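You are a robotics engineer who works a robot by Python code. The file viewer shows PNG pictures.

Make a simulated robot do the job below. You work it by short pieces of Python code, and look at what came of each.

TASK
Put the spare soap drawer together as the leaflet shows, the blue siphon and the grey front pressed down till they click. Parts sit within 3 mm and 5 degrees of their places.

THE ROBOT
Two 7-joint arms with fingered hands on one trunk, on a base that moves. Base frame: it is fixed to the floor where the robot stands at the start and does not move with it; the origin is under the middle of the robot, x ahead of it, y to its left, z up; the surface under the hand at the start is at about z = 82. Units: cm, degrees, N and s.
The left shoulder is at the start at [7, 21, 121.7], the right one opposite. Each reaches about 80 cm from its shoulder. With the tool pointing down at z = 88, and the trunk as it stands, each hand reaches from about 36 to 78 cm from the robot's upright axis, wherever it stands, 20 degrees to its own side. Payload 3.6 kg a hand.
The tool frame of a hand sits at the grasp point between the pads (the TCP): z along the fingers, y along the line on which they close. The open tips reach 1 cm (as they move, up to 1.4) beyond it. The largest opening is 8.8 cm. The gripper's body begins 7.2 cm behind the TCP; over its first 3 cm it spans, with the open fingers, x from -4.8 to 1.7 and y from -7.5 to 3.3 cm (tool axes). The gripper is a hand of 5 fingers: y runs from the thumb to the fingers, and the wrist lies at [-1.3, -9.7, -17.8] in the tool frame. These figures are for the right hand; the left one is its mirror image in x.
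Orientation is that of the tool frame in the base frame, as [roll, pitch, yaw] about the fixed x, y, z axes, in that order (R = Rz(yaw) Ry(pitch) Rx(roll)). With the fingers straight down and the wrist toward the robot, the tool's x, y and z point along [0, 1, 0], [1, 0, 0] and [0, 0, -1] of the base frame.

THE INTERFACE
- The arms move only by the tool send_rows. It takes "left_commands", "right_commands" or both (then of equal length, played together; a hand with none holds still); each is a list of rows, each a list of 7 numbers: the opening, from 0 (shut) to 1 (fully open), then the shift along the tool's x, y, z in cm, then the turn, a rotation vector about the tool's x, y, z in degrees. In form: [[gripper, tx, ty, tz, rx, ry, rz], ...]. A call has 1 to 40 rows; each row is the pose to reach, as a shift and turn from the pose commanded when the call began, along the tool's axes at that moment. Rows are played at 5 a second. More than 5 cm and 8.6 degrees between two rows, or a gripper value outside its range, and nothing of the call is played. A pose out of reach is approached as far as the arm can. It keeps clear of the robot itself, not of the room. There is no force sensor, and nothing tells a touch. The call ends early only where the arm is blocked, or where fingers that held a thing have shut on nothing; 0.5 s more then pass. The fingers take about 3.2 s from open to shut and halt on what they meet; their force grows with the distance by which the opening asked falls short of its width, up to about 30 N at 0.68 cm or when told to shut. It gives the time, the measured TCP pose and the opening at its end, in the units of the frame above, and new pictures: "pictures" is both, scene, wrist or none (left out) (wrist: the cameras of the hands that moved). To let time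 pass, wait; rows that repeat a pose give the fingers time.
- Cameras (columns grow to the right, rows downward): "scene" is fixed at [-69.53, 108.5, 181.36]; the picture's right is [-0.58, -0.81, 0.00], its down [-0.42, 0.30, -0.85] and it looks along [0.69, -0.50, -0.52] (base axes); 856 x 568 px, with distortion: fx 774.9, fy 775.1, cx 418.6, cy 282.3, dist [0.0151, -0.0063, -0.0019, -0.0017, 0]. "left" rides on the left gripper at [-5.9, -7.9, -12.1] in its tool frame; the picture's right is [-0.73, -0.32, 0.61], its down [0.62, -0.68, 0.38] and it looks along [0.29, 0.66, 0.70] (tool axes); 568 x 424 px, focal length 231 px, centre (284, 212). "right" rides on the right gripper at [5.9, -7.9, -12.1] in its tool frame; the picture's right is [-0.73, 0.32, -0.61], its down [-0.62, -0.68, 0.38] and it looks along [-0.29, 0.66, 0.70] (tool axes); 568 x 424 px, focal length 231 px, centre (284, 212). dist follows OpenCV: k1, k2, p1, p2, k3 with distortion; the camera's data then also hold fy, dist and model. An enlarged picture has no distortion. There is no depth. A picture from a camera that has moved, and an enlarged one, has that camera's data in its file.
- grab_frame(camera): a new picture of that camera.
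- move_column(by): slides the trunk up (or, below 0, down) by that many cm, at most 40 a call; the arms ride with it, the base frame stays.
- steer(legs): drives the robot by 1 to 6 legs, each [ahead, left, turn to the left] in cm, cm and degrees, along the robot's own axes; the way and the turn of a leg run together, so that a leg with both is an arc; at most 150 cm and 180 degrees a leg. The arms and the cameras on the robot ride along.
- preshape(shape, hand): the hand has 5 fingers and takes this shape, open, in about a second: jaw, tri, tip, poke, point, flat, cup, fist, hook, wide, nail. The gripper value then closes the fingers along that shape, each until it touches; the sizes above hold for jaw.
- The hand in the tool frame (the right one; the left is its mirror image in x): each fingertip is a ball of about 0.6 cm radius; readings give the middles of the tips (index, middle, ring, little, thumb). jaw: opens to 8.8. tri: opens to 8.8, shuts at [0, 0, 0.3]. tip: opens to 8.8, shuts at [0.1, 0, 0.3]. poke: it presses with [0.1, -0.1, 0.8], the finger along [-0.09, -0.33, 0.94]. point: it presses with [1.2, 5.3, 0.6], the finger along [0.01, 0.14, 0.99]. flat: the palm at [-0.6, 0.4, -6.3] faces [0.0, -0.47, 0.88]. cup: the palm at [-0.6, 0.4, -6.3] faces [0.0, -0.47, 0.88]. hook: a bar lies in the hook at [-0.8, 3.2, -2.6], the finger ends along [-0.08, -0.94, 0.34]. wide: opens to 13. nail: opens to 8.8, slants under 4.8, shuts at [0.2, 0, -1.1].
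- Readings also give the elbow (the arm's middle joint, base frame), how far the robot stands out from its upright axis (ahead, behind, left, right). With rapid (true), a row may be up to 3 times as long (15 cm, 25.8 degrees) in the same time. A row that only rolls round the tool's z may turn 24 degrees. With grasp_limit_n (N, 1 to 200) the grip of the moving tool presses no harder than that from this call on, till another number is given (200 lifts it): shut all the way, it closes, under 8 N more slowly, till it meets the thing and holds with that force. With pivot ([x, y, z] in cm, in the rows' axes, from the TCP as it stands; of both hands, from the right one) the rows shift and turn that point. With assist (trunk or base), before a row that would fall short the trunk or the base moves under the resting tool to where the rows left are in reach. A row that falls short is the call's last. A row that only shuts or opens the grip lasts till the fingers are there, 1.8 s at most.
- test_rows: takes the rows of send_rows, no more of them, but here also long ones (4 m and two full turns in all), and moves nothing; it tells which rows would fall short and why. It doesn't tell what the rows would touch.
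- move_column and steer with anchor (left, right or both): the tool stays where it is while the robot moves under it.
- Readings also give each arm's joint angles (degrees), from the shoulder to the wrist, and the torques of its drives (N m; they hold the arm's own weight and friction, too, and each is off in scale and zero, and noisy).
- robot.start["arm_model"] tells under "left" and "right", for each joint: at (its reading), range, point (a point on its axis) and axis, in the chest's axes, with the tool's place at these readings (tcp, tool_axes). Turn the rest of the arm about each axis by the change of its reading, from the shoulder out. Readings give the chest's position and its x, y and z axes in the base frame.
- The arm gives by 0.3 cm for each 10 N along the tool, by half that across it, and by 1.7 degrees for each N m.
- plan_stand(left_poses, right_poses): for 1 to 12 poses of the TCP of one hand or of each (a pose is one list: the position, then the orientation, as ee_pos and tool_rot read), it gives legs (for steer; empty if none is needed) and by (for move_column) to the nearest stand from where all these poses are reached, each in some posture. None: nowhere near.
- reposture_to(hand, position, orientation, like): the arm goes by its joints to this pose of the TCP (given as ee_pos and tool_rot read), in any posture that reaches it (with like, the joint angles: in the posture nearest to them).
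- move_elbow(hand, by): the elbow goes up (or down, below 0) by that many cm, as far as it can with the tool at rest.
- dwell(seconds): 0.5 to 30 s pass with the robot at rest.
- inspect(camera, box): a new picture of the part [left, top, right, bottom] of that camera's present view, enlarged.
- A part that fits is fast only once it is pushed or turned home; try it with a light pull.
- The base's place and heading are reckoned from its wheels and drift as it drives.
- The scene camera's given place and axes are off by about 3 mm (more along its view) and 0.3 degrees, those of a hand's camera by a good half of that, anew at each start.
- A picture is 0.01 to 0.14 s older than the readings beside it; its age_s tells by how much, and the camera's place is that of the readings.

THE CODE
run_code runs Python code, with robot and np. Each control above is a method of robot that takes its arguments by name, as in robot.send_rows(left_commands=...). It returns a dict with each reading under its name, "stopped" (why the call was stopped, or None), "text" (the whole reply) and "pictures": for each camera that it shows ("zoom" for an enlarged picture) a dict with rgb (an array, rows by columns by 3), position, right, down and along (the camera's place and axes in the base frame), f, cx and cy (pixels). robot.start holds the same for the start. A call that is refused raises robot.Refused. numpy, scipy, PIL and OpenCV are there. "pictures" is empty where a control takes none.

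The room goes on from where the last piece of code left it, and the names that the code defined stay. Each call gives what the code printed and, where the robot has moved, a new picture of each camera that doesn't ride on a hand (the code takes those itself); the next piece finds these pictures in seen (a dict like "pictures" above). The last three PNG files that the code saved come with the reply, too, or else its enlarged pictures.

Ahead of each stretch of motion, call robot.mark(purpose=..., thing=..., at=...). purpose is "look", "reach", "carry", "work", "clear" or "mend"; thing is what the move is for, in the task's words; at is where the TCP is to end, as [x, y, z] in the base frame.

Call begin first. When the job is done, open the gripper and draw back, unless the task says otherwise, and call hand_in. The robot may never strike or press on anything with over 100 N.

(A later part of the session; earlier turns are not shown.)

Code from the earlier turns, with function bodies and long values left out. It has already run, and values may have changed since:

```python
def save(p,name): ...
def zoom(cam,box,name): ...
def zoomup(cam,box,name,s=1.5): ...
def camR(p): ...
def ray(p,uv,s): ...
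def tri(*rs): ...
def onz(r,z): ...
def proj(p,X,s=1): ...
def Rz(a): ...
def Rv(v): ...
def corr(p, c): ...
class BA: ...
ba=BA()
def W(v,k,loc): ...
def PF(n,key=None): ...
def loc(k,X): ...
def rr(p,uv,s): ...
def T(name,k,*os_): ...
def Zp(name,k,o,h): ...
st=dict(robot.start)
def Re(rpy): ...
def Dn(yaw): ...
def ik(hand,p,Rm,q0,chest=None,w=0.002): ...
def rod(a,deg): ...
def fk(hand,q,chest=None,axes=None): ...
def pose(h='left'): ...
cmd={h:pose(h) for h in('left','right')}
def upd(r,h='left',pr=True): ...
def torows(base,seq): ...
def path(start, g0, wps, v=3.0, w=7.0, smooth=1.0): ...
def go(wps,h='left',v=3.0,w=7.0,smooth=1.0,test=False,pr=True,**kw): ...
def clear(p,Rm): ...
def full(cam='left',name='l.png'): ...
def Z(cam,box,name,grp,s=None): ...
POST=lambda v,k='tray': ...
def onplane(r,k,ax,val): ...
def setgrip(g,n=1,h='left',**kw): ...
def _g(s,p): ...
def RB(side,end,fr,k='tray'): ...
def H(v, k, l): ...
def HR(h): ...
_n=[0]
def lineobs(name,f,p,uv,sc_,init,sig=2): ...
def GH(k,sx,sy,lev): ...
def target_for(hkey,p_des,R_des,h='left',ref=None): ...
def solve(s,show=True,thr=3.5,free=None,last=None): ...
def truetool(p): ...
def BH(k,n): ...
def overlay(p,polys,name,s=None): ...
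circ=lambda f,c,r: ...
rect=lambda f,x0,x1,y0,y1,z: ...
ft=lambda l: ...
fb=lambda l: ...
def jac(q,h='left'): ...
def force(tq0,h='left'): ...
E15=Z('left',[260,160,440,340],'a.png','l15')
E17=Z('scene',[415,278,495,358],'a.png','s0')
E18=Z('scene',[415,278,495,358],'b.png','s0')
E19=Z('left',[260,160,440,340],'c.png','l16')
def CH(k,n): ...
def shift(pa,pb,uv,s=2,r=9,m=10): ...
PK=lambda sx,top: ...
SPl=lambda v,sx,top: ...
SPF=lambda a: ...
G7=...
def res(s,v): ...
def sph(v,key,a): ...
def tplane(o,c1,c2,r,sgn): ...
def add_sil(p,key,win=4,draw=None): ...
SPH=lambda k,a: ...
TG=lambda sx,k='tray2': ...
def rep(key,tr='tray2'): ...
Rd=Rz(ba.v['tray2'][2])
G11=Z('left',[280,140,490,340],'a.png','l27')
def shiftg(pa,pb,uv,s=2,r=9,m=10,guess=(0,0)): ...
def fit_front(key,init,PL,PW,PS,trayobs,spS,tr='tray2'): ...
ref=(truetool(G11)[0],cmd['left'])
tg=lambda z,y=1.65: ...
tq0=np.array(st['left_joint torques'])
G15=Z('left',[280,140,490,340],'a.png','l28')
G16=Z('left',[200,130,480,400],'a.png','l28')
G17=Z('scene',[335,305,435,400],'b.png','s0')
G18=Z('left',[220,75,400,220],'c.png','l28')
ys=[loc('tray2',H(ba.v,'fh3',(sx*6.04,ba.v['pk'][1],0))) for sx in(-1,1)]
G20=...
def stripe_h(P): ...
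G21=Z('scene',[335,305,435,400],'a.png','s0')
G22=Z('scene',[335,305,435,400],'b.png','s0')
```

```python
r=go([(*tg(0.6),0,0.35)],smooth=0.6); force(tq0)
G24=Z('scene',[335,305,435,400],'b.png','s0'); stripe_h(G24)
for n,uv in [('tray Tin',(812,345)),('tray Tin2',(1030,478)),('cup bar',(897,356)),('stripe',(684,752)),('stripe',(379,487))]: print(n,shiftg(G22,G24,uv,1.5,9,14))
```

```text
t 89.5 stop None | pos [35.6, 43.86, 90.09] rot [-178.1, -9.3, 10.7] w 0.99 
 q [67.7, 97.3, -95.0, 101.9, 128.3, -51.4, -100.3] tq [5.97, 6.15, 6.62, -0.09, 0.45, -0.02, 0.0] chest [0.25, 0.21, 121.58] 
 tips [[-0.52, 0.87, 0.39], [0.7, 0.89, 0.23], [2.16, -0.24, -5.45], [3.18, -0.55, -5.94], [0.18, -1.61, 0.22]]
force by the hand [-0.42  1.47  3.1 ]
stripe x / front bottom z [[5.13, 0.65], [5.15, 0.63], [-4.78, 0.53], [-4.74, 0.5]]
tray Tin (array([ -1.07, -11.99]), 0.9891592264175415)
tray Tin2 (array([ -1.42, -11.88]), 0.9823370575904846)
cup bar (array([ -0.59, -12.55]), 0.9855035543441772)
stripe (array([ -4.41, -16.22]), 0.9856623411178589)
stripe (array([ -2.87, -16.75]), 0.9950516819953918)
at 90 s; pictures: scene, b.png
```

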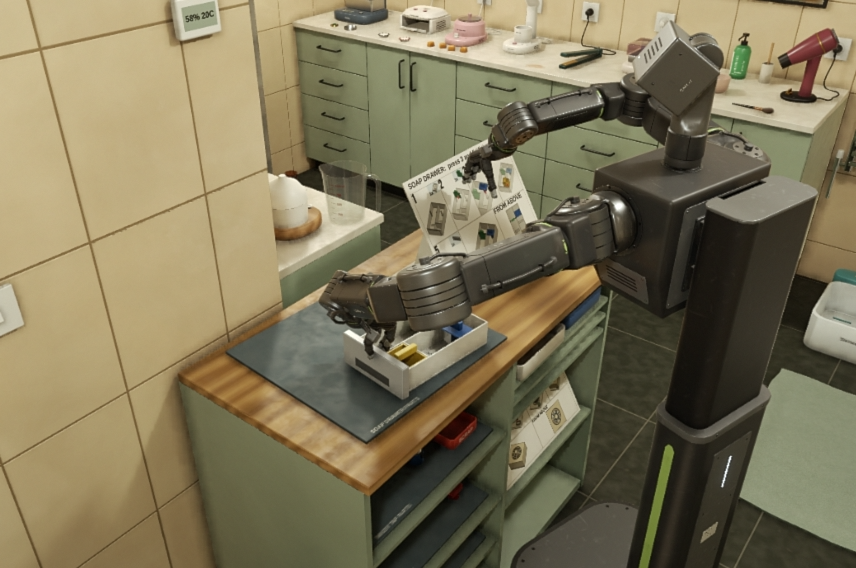

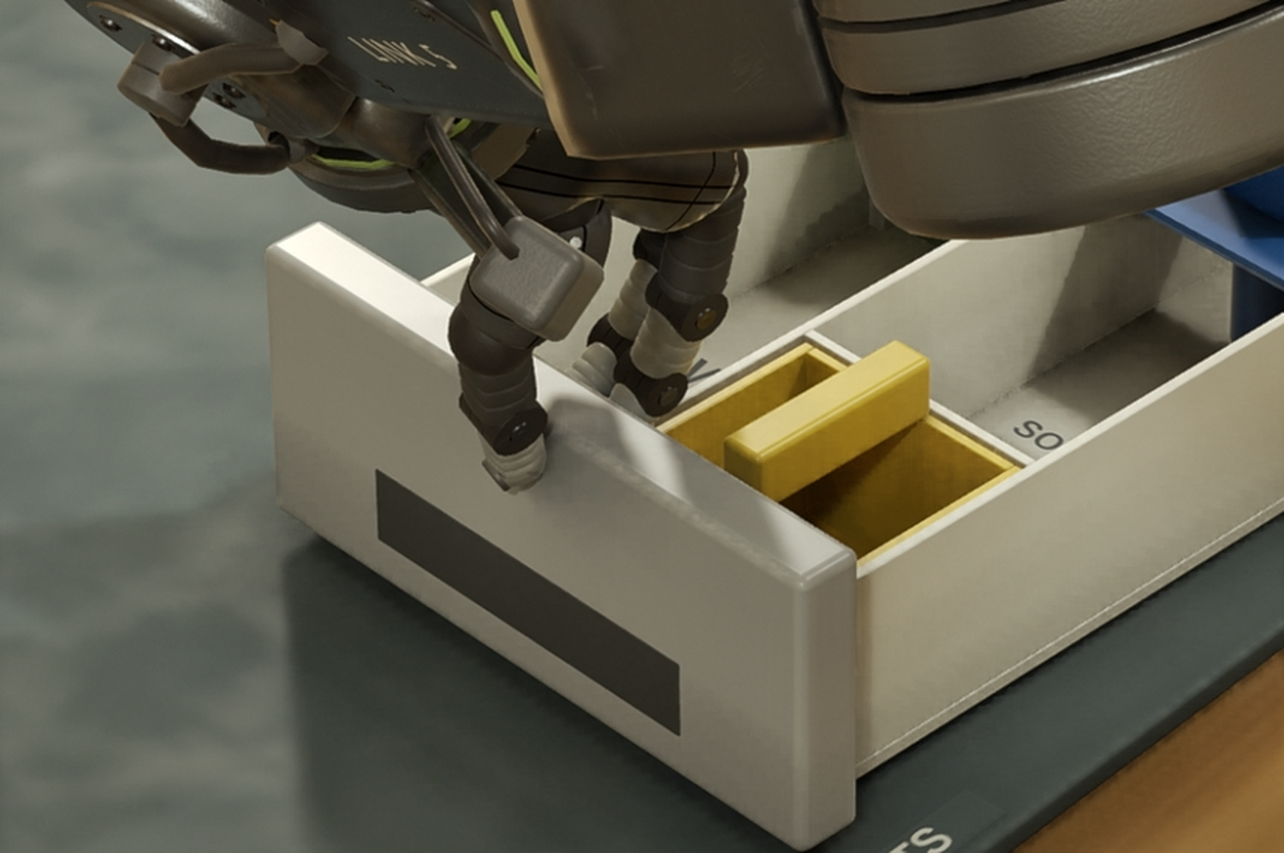

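```python
r=go([(*tg(0.05),0,0.25)],smooth=0.5); force(tq0)
p0,R0=cmd['left']
end=p0+[-2,4,14]
robot.mark(purpose='clear',thing='grey front',at=list(map(float,end)))
setgrip(0.38,1)
r=go([(p0+[0,0,4],R0,0.45,1.5),(end,Dn(25)@Rv([0,8,0]),0.7)])
for n,uv in [('T4',(988,463)),('T4b',(979,684)),('Tin',(93,696)),('Tc',(700,320)),('rib',(408,477)),('green corner',(432,452)),('blue B2',(450,513)),('blue handle',(688,487)),('blue handle2',(720,470)),('mat',(1197,625))]: print(n,shiftg(E17,E18,uv,1.5,8,10))
for n,uv in [('T4',(351,62)),('mat',(453,14)),('blue B2',(226,742)),('blue handle',(350,412)),('rib',(163,790)),('collar',(490,592))]: print('hand cam',n,shiftg(E15,E19,uv,2,7,10))
K1=Z('scene',[340,290,500,410],'a.png','s0')
K2=Z('left',[230,110,480,330],'b.png','l30')
```

```text
t 90.7 stop None | pos [35.54, 44.06, 89.68] rot [-178.3, -9.5, 10.7] w 0.99 
 q [67.3, 96.9, -95.5, 101.4, 128.8, -50.8, -101.1] tq [4.3, 4.3, 5.44, 0.48, 0.47, -0.2, 0.13] chest [0.25, 0.25, 121.59] 
 tips [[-0.52, 0.87, 0.39], [0.7, 0.89, 0.23], [2.16, -0.24, -5.45], [3.18, -0.55, -5.94], [0.18, -1.61, 0.22]]
force by the hand [-0.65 -0.87 -0.98]
t 92.3 stop None | pos [35.5, 44.05, 89.64] rot [-178.2, -9.3, 10.8] w 3.45 
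 q [67.3, 96.9, -95.5, 101.3, 128.8, -50.8, -101.2] tq [4.75, 5.16, 5.5, 0.13, 0.29, -0.06, 0.05] chest [0.22, 0.2, 121.59] 
 tips [[-0.75, 2.35, 0.32], [0.74, 2.21, 0.26], [2.11, -0.51, -4.83], [2.98, -0.67, -5.28], [0.06, -2.35, 0.19]]
t 94.9 stop None | pos [33.69, 48.18, 103.53] rot [179.8, -7.7, 25.1] w 5.96 
 q [76.3, 110.0, -81.2, 105.0, 128.2, -67.5, -81.0] tq [2.1, 3.0, 5.83, -0.59, 0.34, 0.13, 0.0] chest [0.33, 0.23, 121.72] 
 tips [[-0.76, 3.61, 0.3], [0.69, 3.68, 0.22], [2.09, -0.48, -4.68], [3.13, -0.67, -5.11], [-0.06, -3.68, 0.23]]
T4 (array([ 3.42, -1.42]), 0.9926153421401978)
T4b (array([ 4.78, -1.24]), 0.9490019083023071)
Tin (array([-1.42,  1.5 ]), 0.9963205456733704)
Tc (array([ 2.08, -4.41]), 0.861162543296814)
rib (array([ 2.09, -0.97]), 0.9749751091003418)
green corner (array([ 1.56, -1.13]), 0.9766802191734314)
blue B2 (array([ 1.91, -0.82]), 0.9532998204231262)
blue handle (array([ 0.91, -0.46]), 0.9837100505828857)
blue handle2 (array([ 2.48, -1.7 ]), 0.6751954555511475)
mat (array([0.02, 0.03]), 0.9993864893913269)
hand cam T4 (array([6.4 , 2.61]), 0.9677253365516663)
hand cam mat (array([-2.5 , 10.19]), 0.9712340831756592)
hand cam blue B2 (array([ 6.18, -1.38]), 0.9593141078948975)
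hand cam blue handle (array([7.79, 4.65]), 0.9794756174087524)
hand cam rib (array([ 7.04, -2.17]), 0.9268909692764282)
hand cam collar (array([ 1.76, -0.26]), 0.9061892032623291)
at 95 s; pictures: scene, a.png, b.png
```

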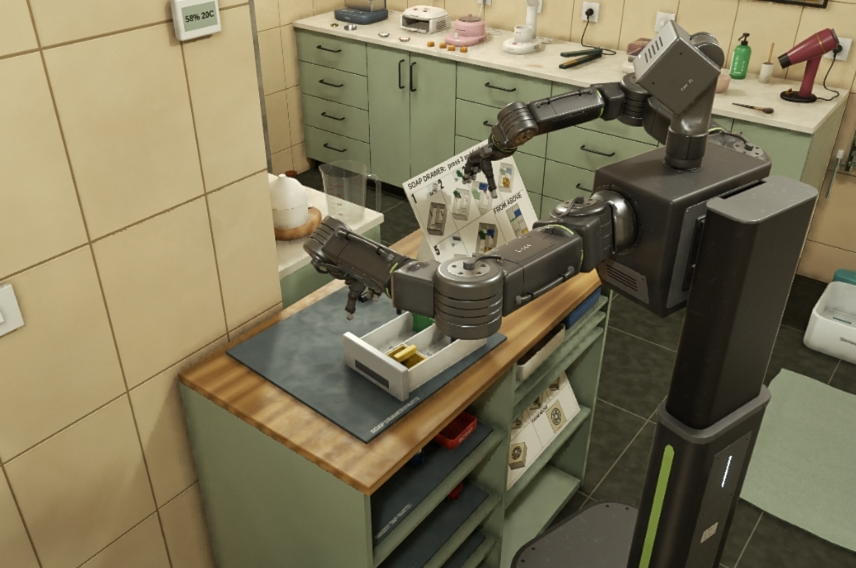

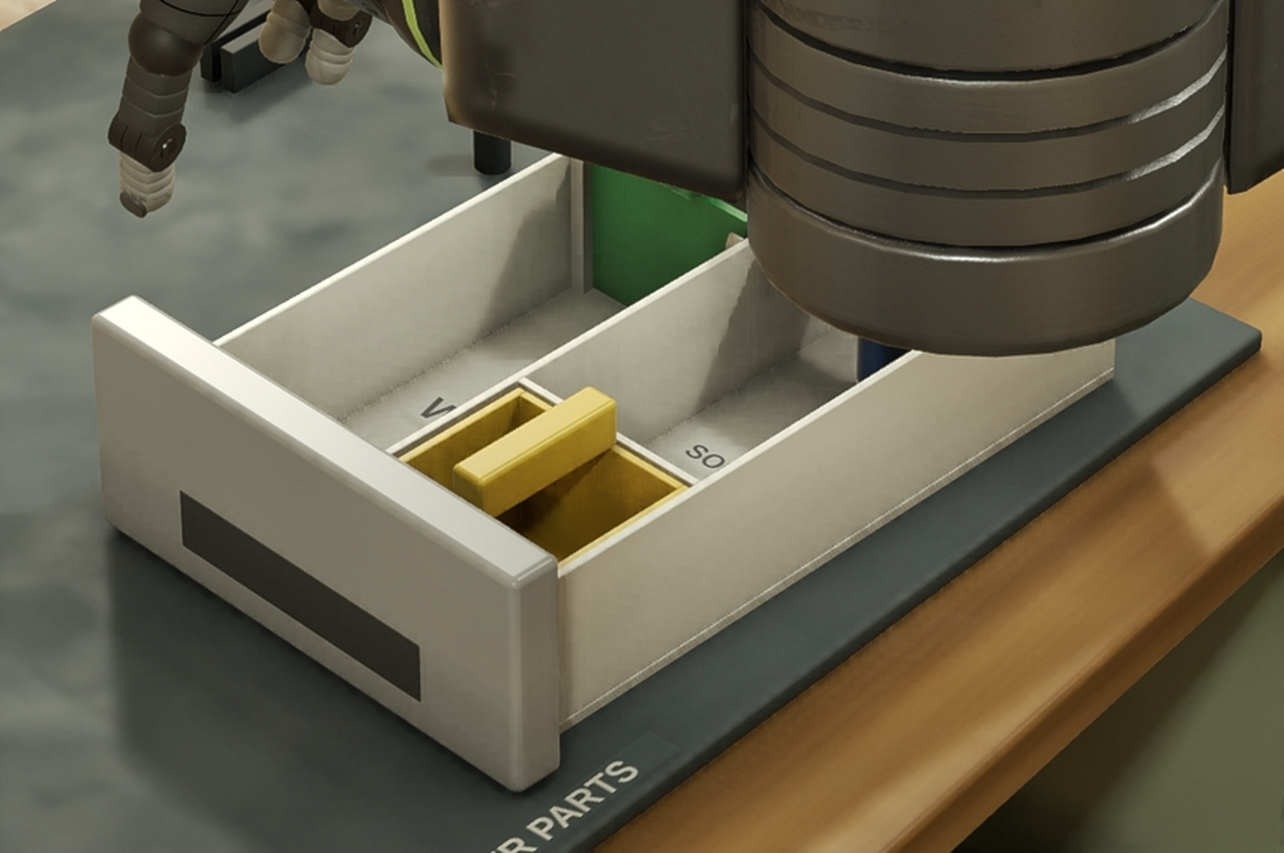

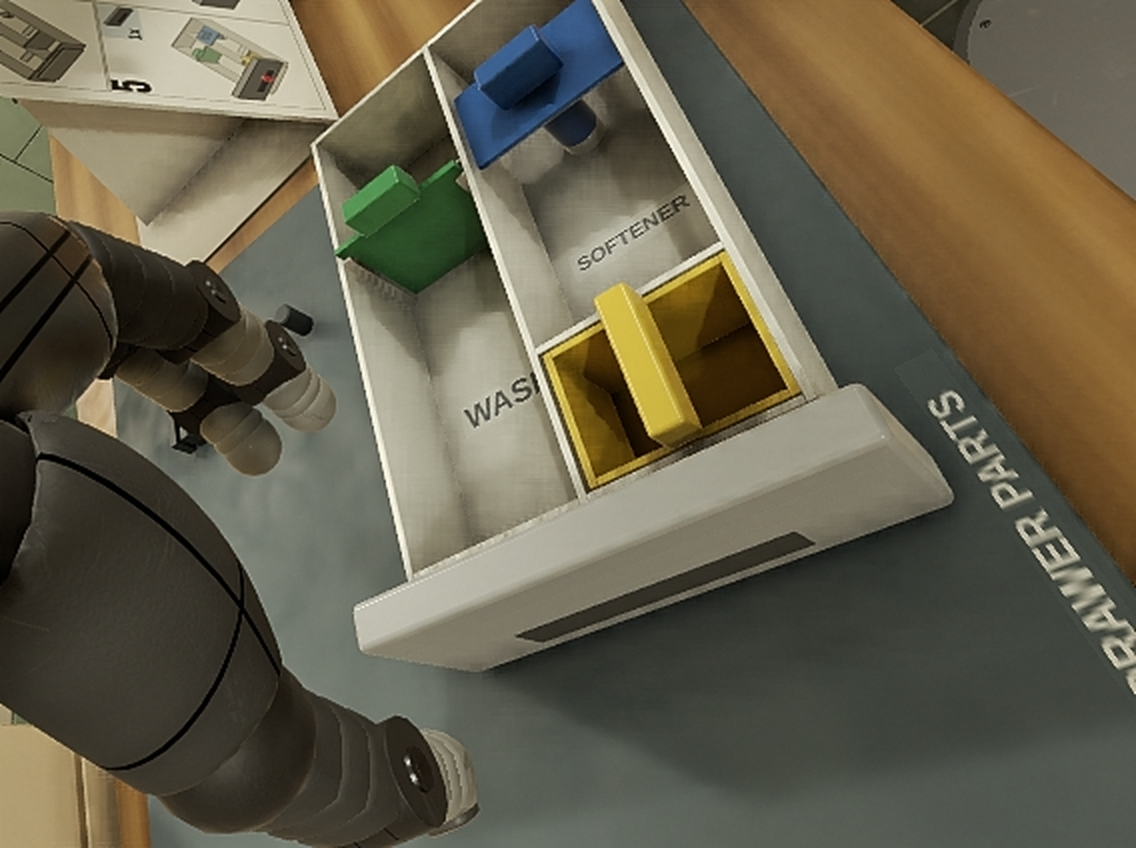

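```python
n0=len(ba.obs); ba.ufix=_n[0]; ba.cust=[]
ba.add('tray3',ba.v['tray2'])
for k,p,uv,s_ in [('T3',K2,(311,146),2),('Tc',K2,(424,48),2),('Tinr',K2,(536,348),2),('Tin2',K2,(725,249),2),('T4b',K1,(1113,377),1.5),('Tin2',K1,(690,486),1.5),('Tin',K1,(518,381),1.5)]: ba.pt(k,PF(k,'tray3'),p,uv,s_)
ba.add('ff',list(W(ba.v,'tray2',(0,1.8,0.2)))+[10.2,0,0])
for a,p,uv,s_ in [((-1,1),K2,(795,531),2),((-1,0),K2,(818,544),2),((1,0),K2,(545,642),2),((1,1),K2,(516,635),2),((1,1),K1,(180,490),1.5),((1,0),K1,(183,546),1.5),((-1,1),K1,(420,644),1.5),((-1,0),K1,(421,702),1.5)]: ba.pt('sp',SPH('ff',a),p,uv,s_)
fr=['tray3','ff','g_l30']; ba.solve(show=[],free=fr,last=n0)
for p in (K1,K2): add_sil(p,'ff',4)
ba.solve(show=fr,free=fr,last=n0); rep('ff','tray3')
T('cup rim','tray3',(K1,(519,387),1.5),(K2,(542,356),2))
print('divider top',onplane(rr(K2,(338,258),2),'tray3',1,-15.9),onplane(rr(K2,(456,164),2),'tray3',1,-15.9))
print('siphon plate',onplane(rr(K2,(479,167),2),'tray3',1,-15.8))
K3=Z('left',[270,85,430,215],'a.png','l30')
```

```text
rms 0.4759266924958181
rms 0.6885328824648091
tray3 [36.06 42.87  9.92] +- [0.06 0.04 0.2 ]
g_l30 [ 0.06  0.06 -0.03  0.1  -0.    0.03] +- [0.06 0.06 0.08 0.1  0.1  0.1 ]
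ff [35.8  44.48 82.91  9.51  0.59  0.09] +- [0.07 0.04 0.06 0.16 0.35 0.17]
-1 lip outer [-6.05  0.1   0.15] back face [-6.02  0.78  0.16] lip top [-6.01  0.05  5.45]
1 lip outer [6.03 0.02 0.14] back face [6.06 0.69 0.14] lip top [ 6.06 -0.04  5.43]
cup rim [-0.26 -5.9   5.33] [0.02, 0.02]
divider top [  7.26 -15.9    5.7 ] [  0.22 -15.9    5.91]
siphon plate [ -0.35 -15.8    5.06]
at 95 s; pictures: a.png
```

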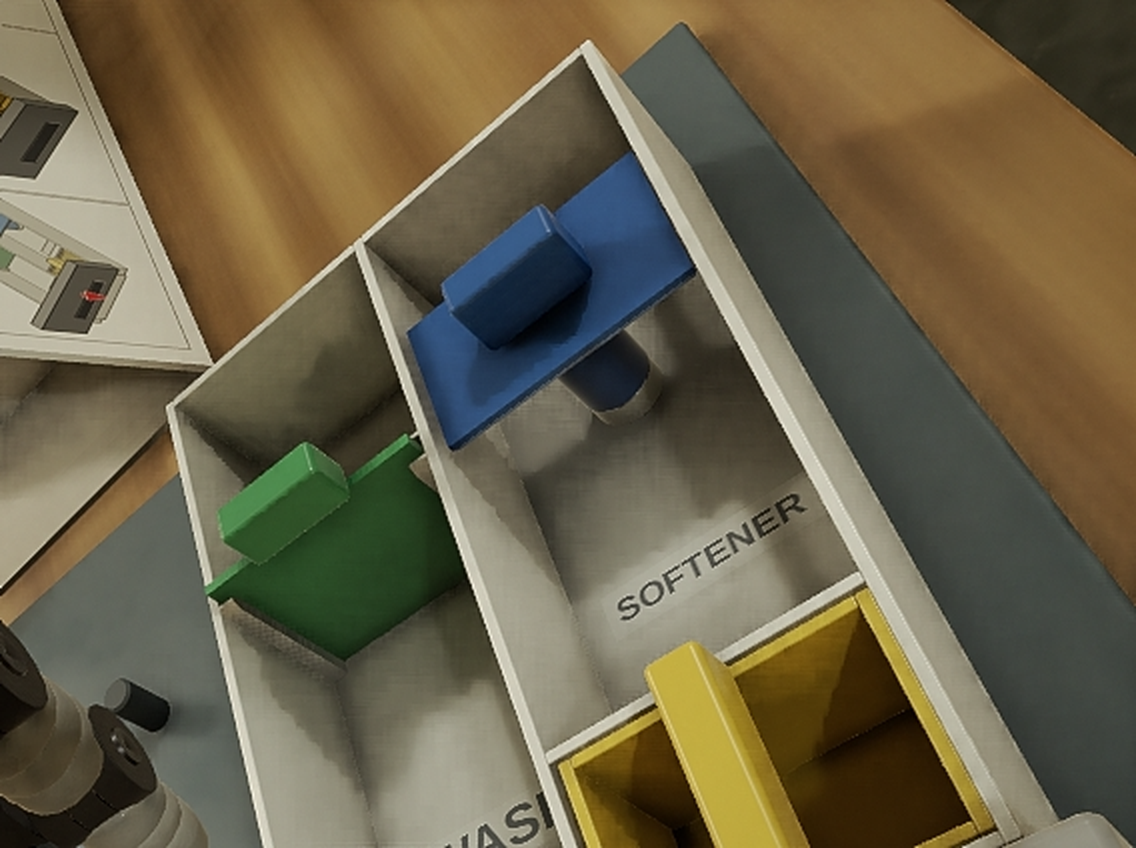

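Request:
hand_in()

```text
Handed in.
```

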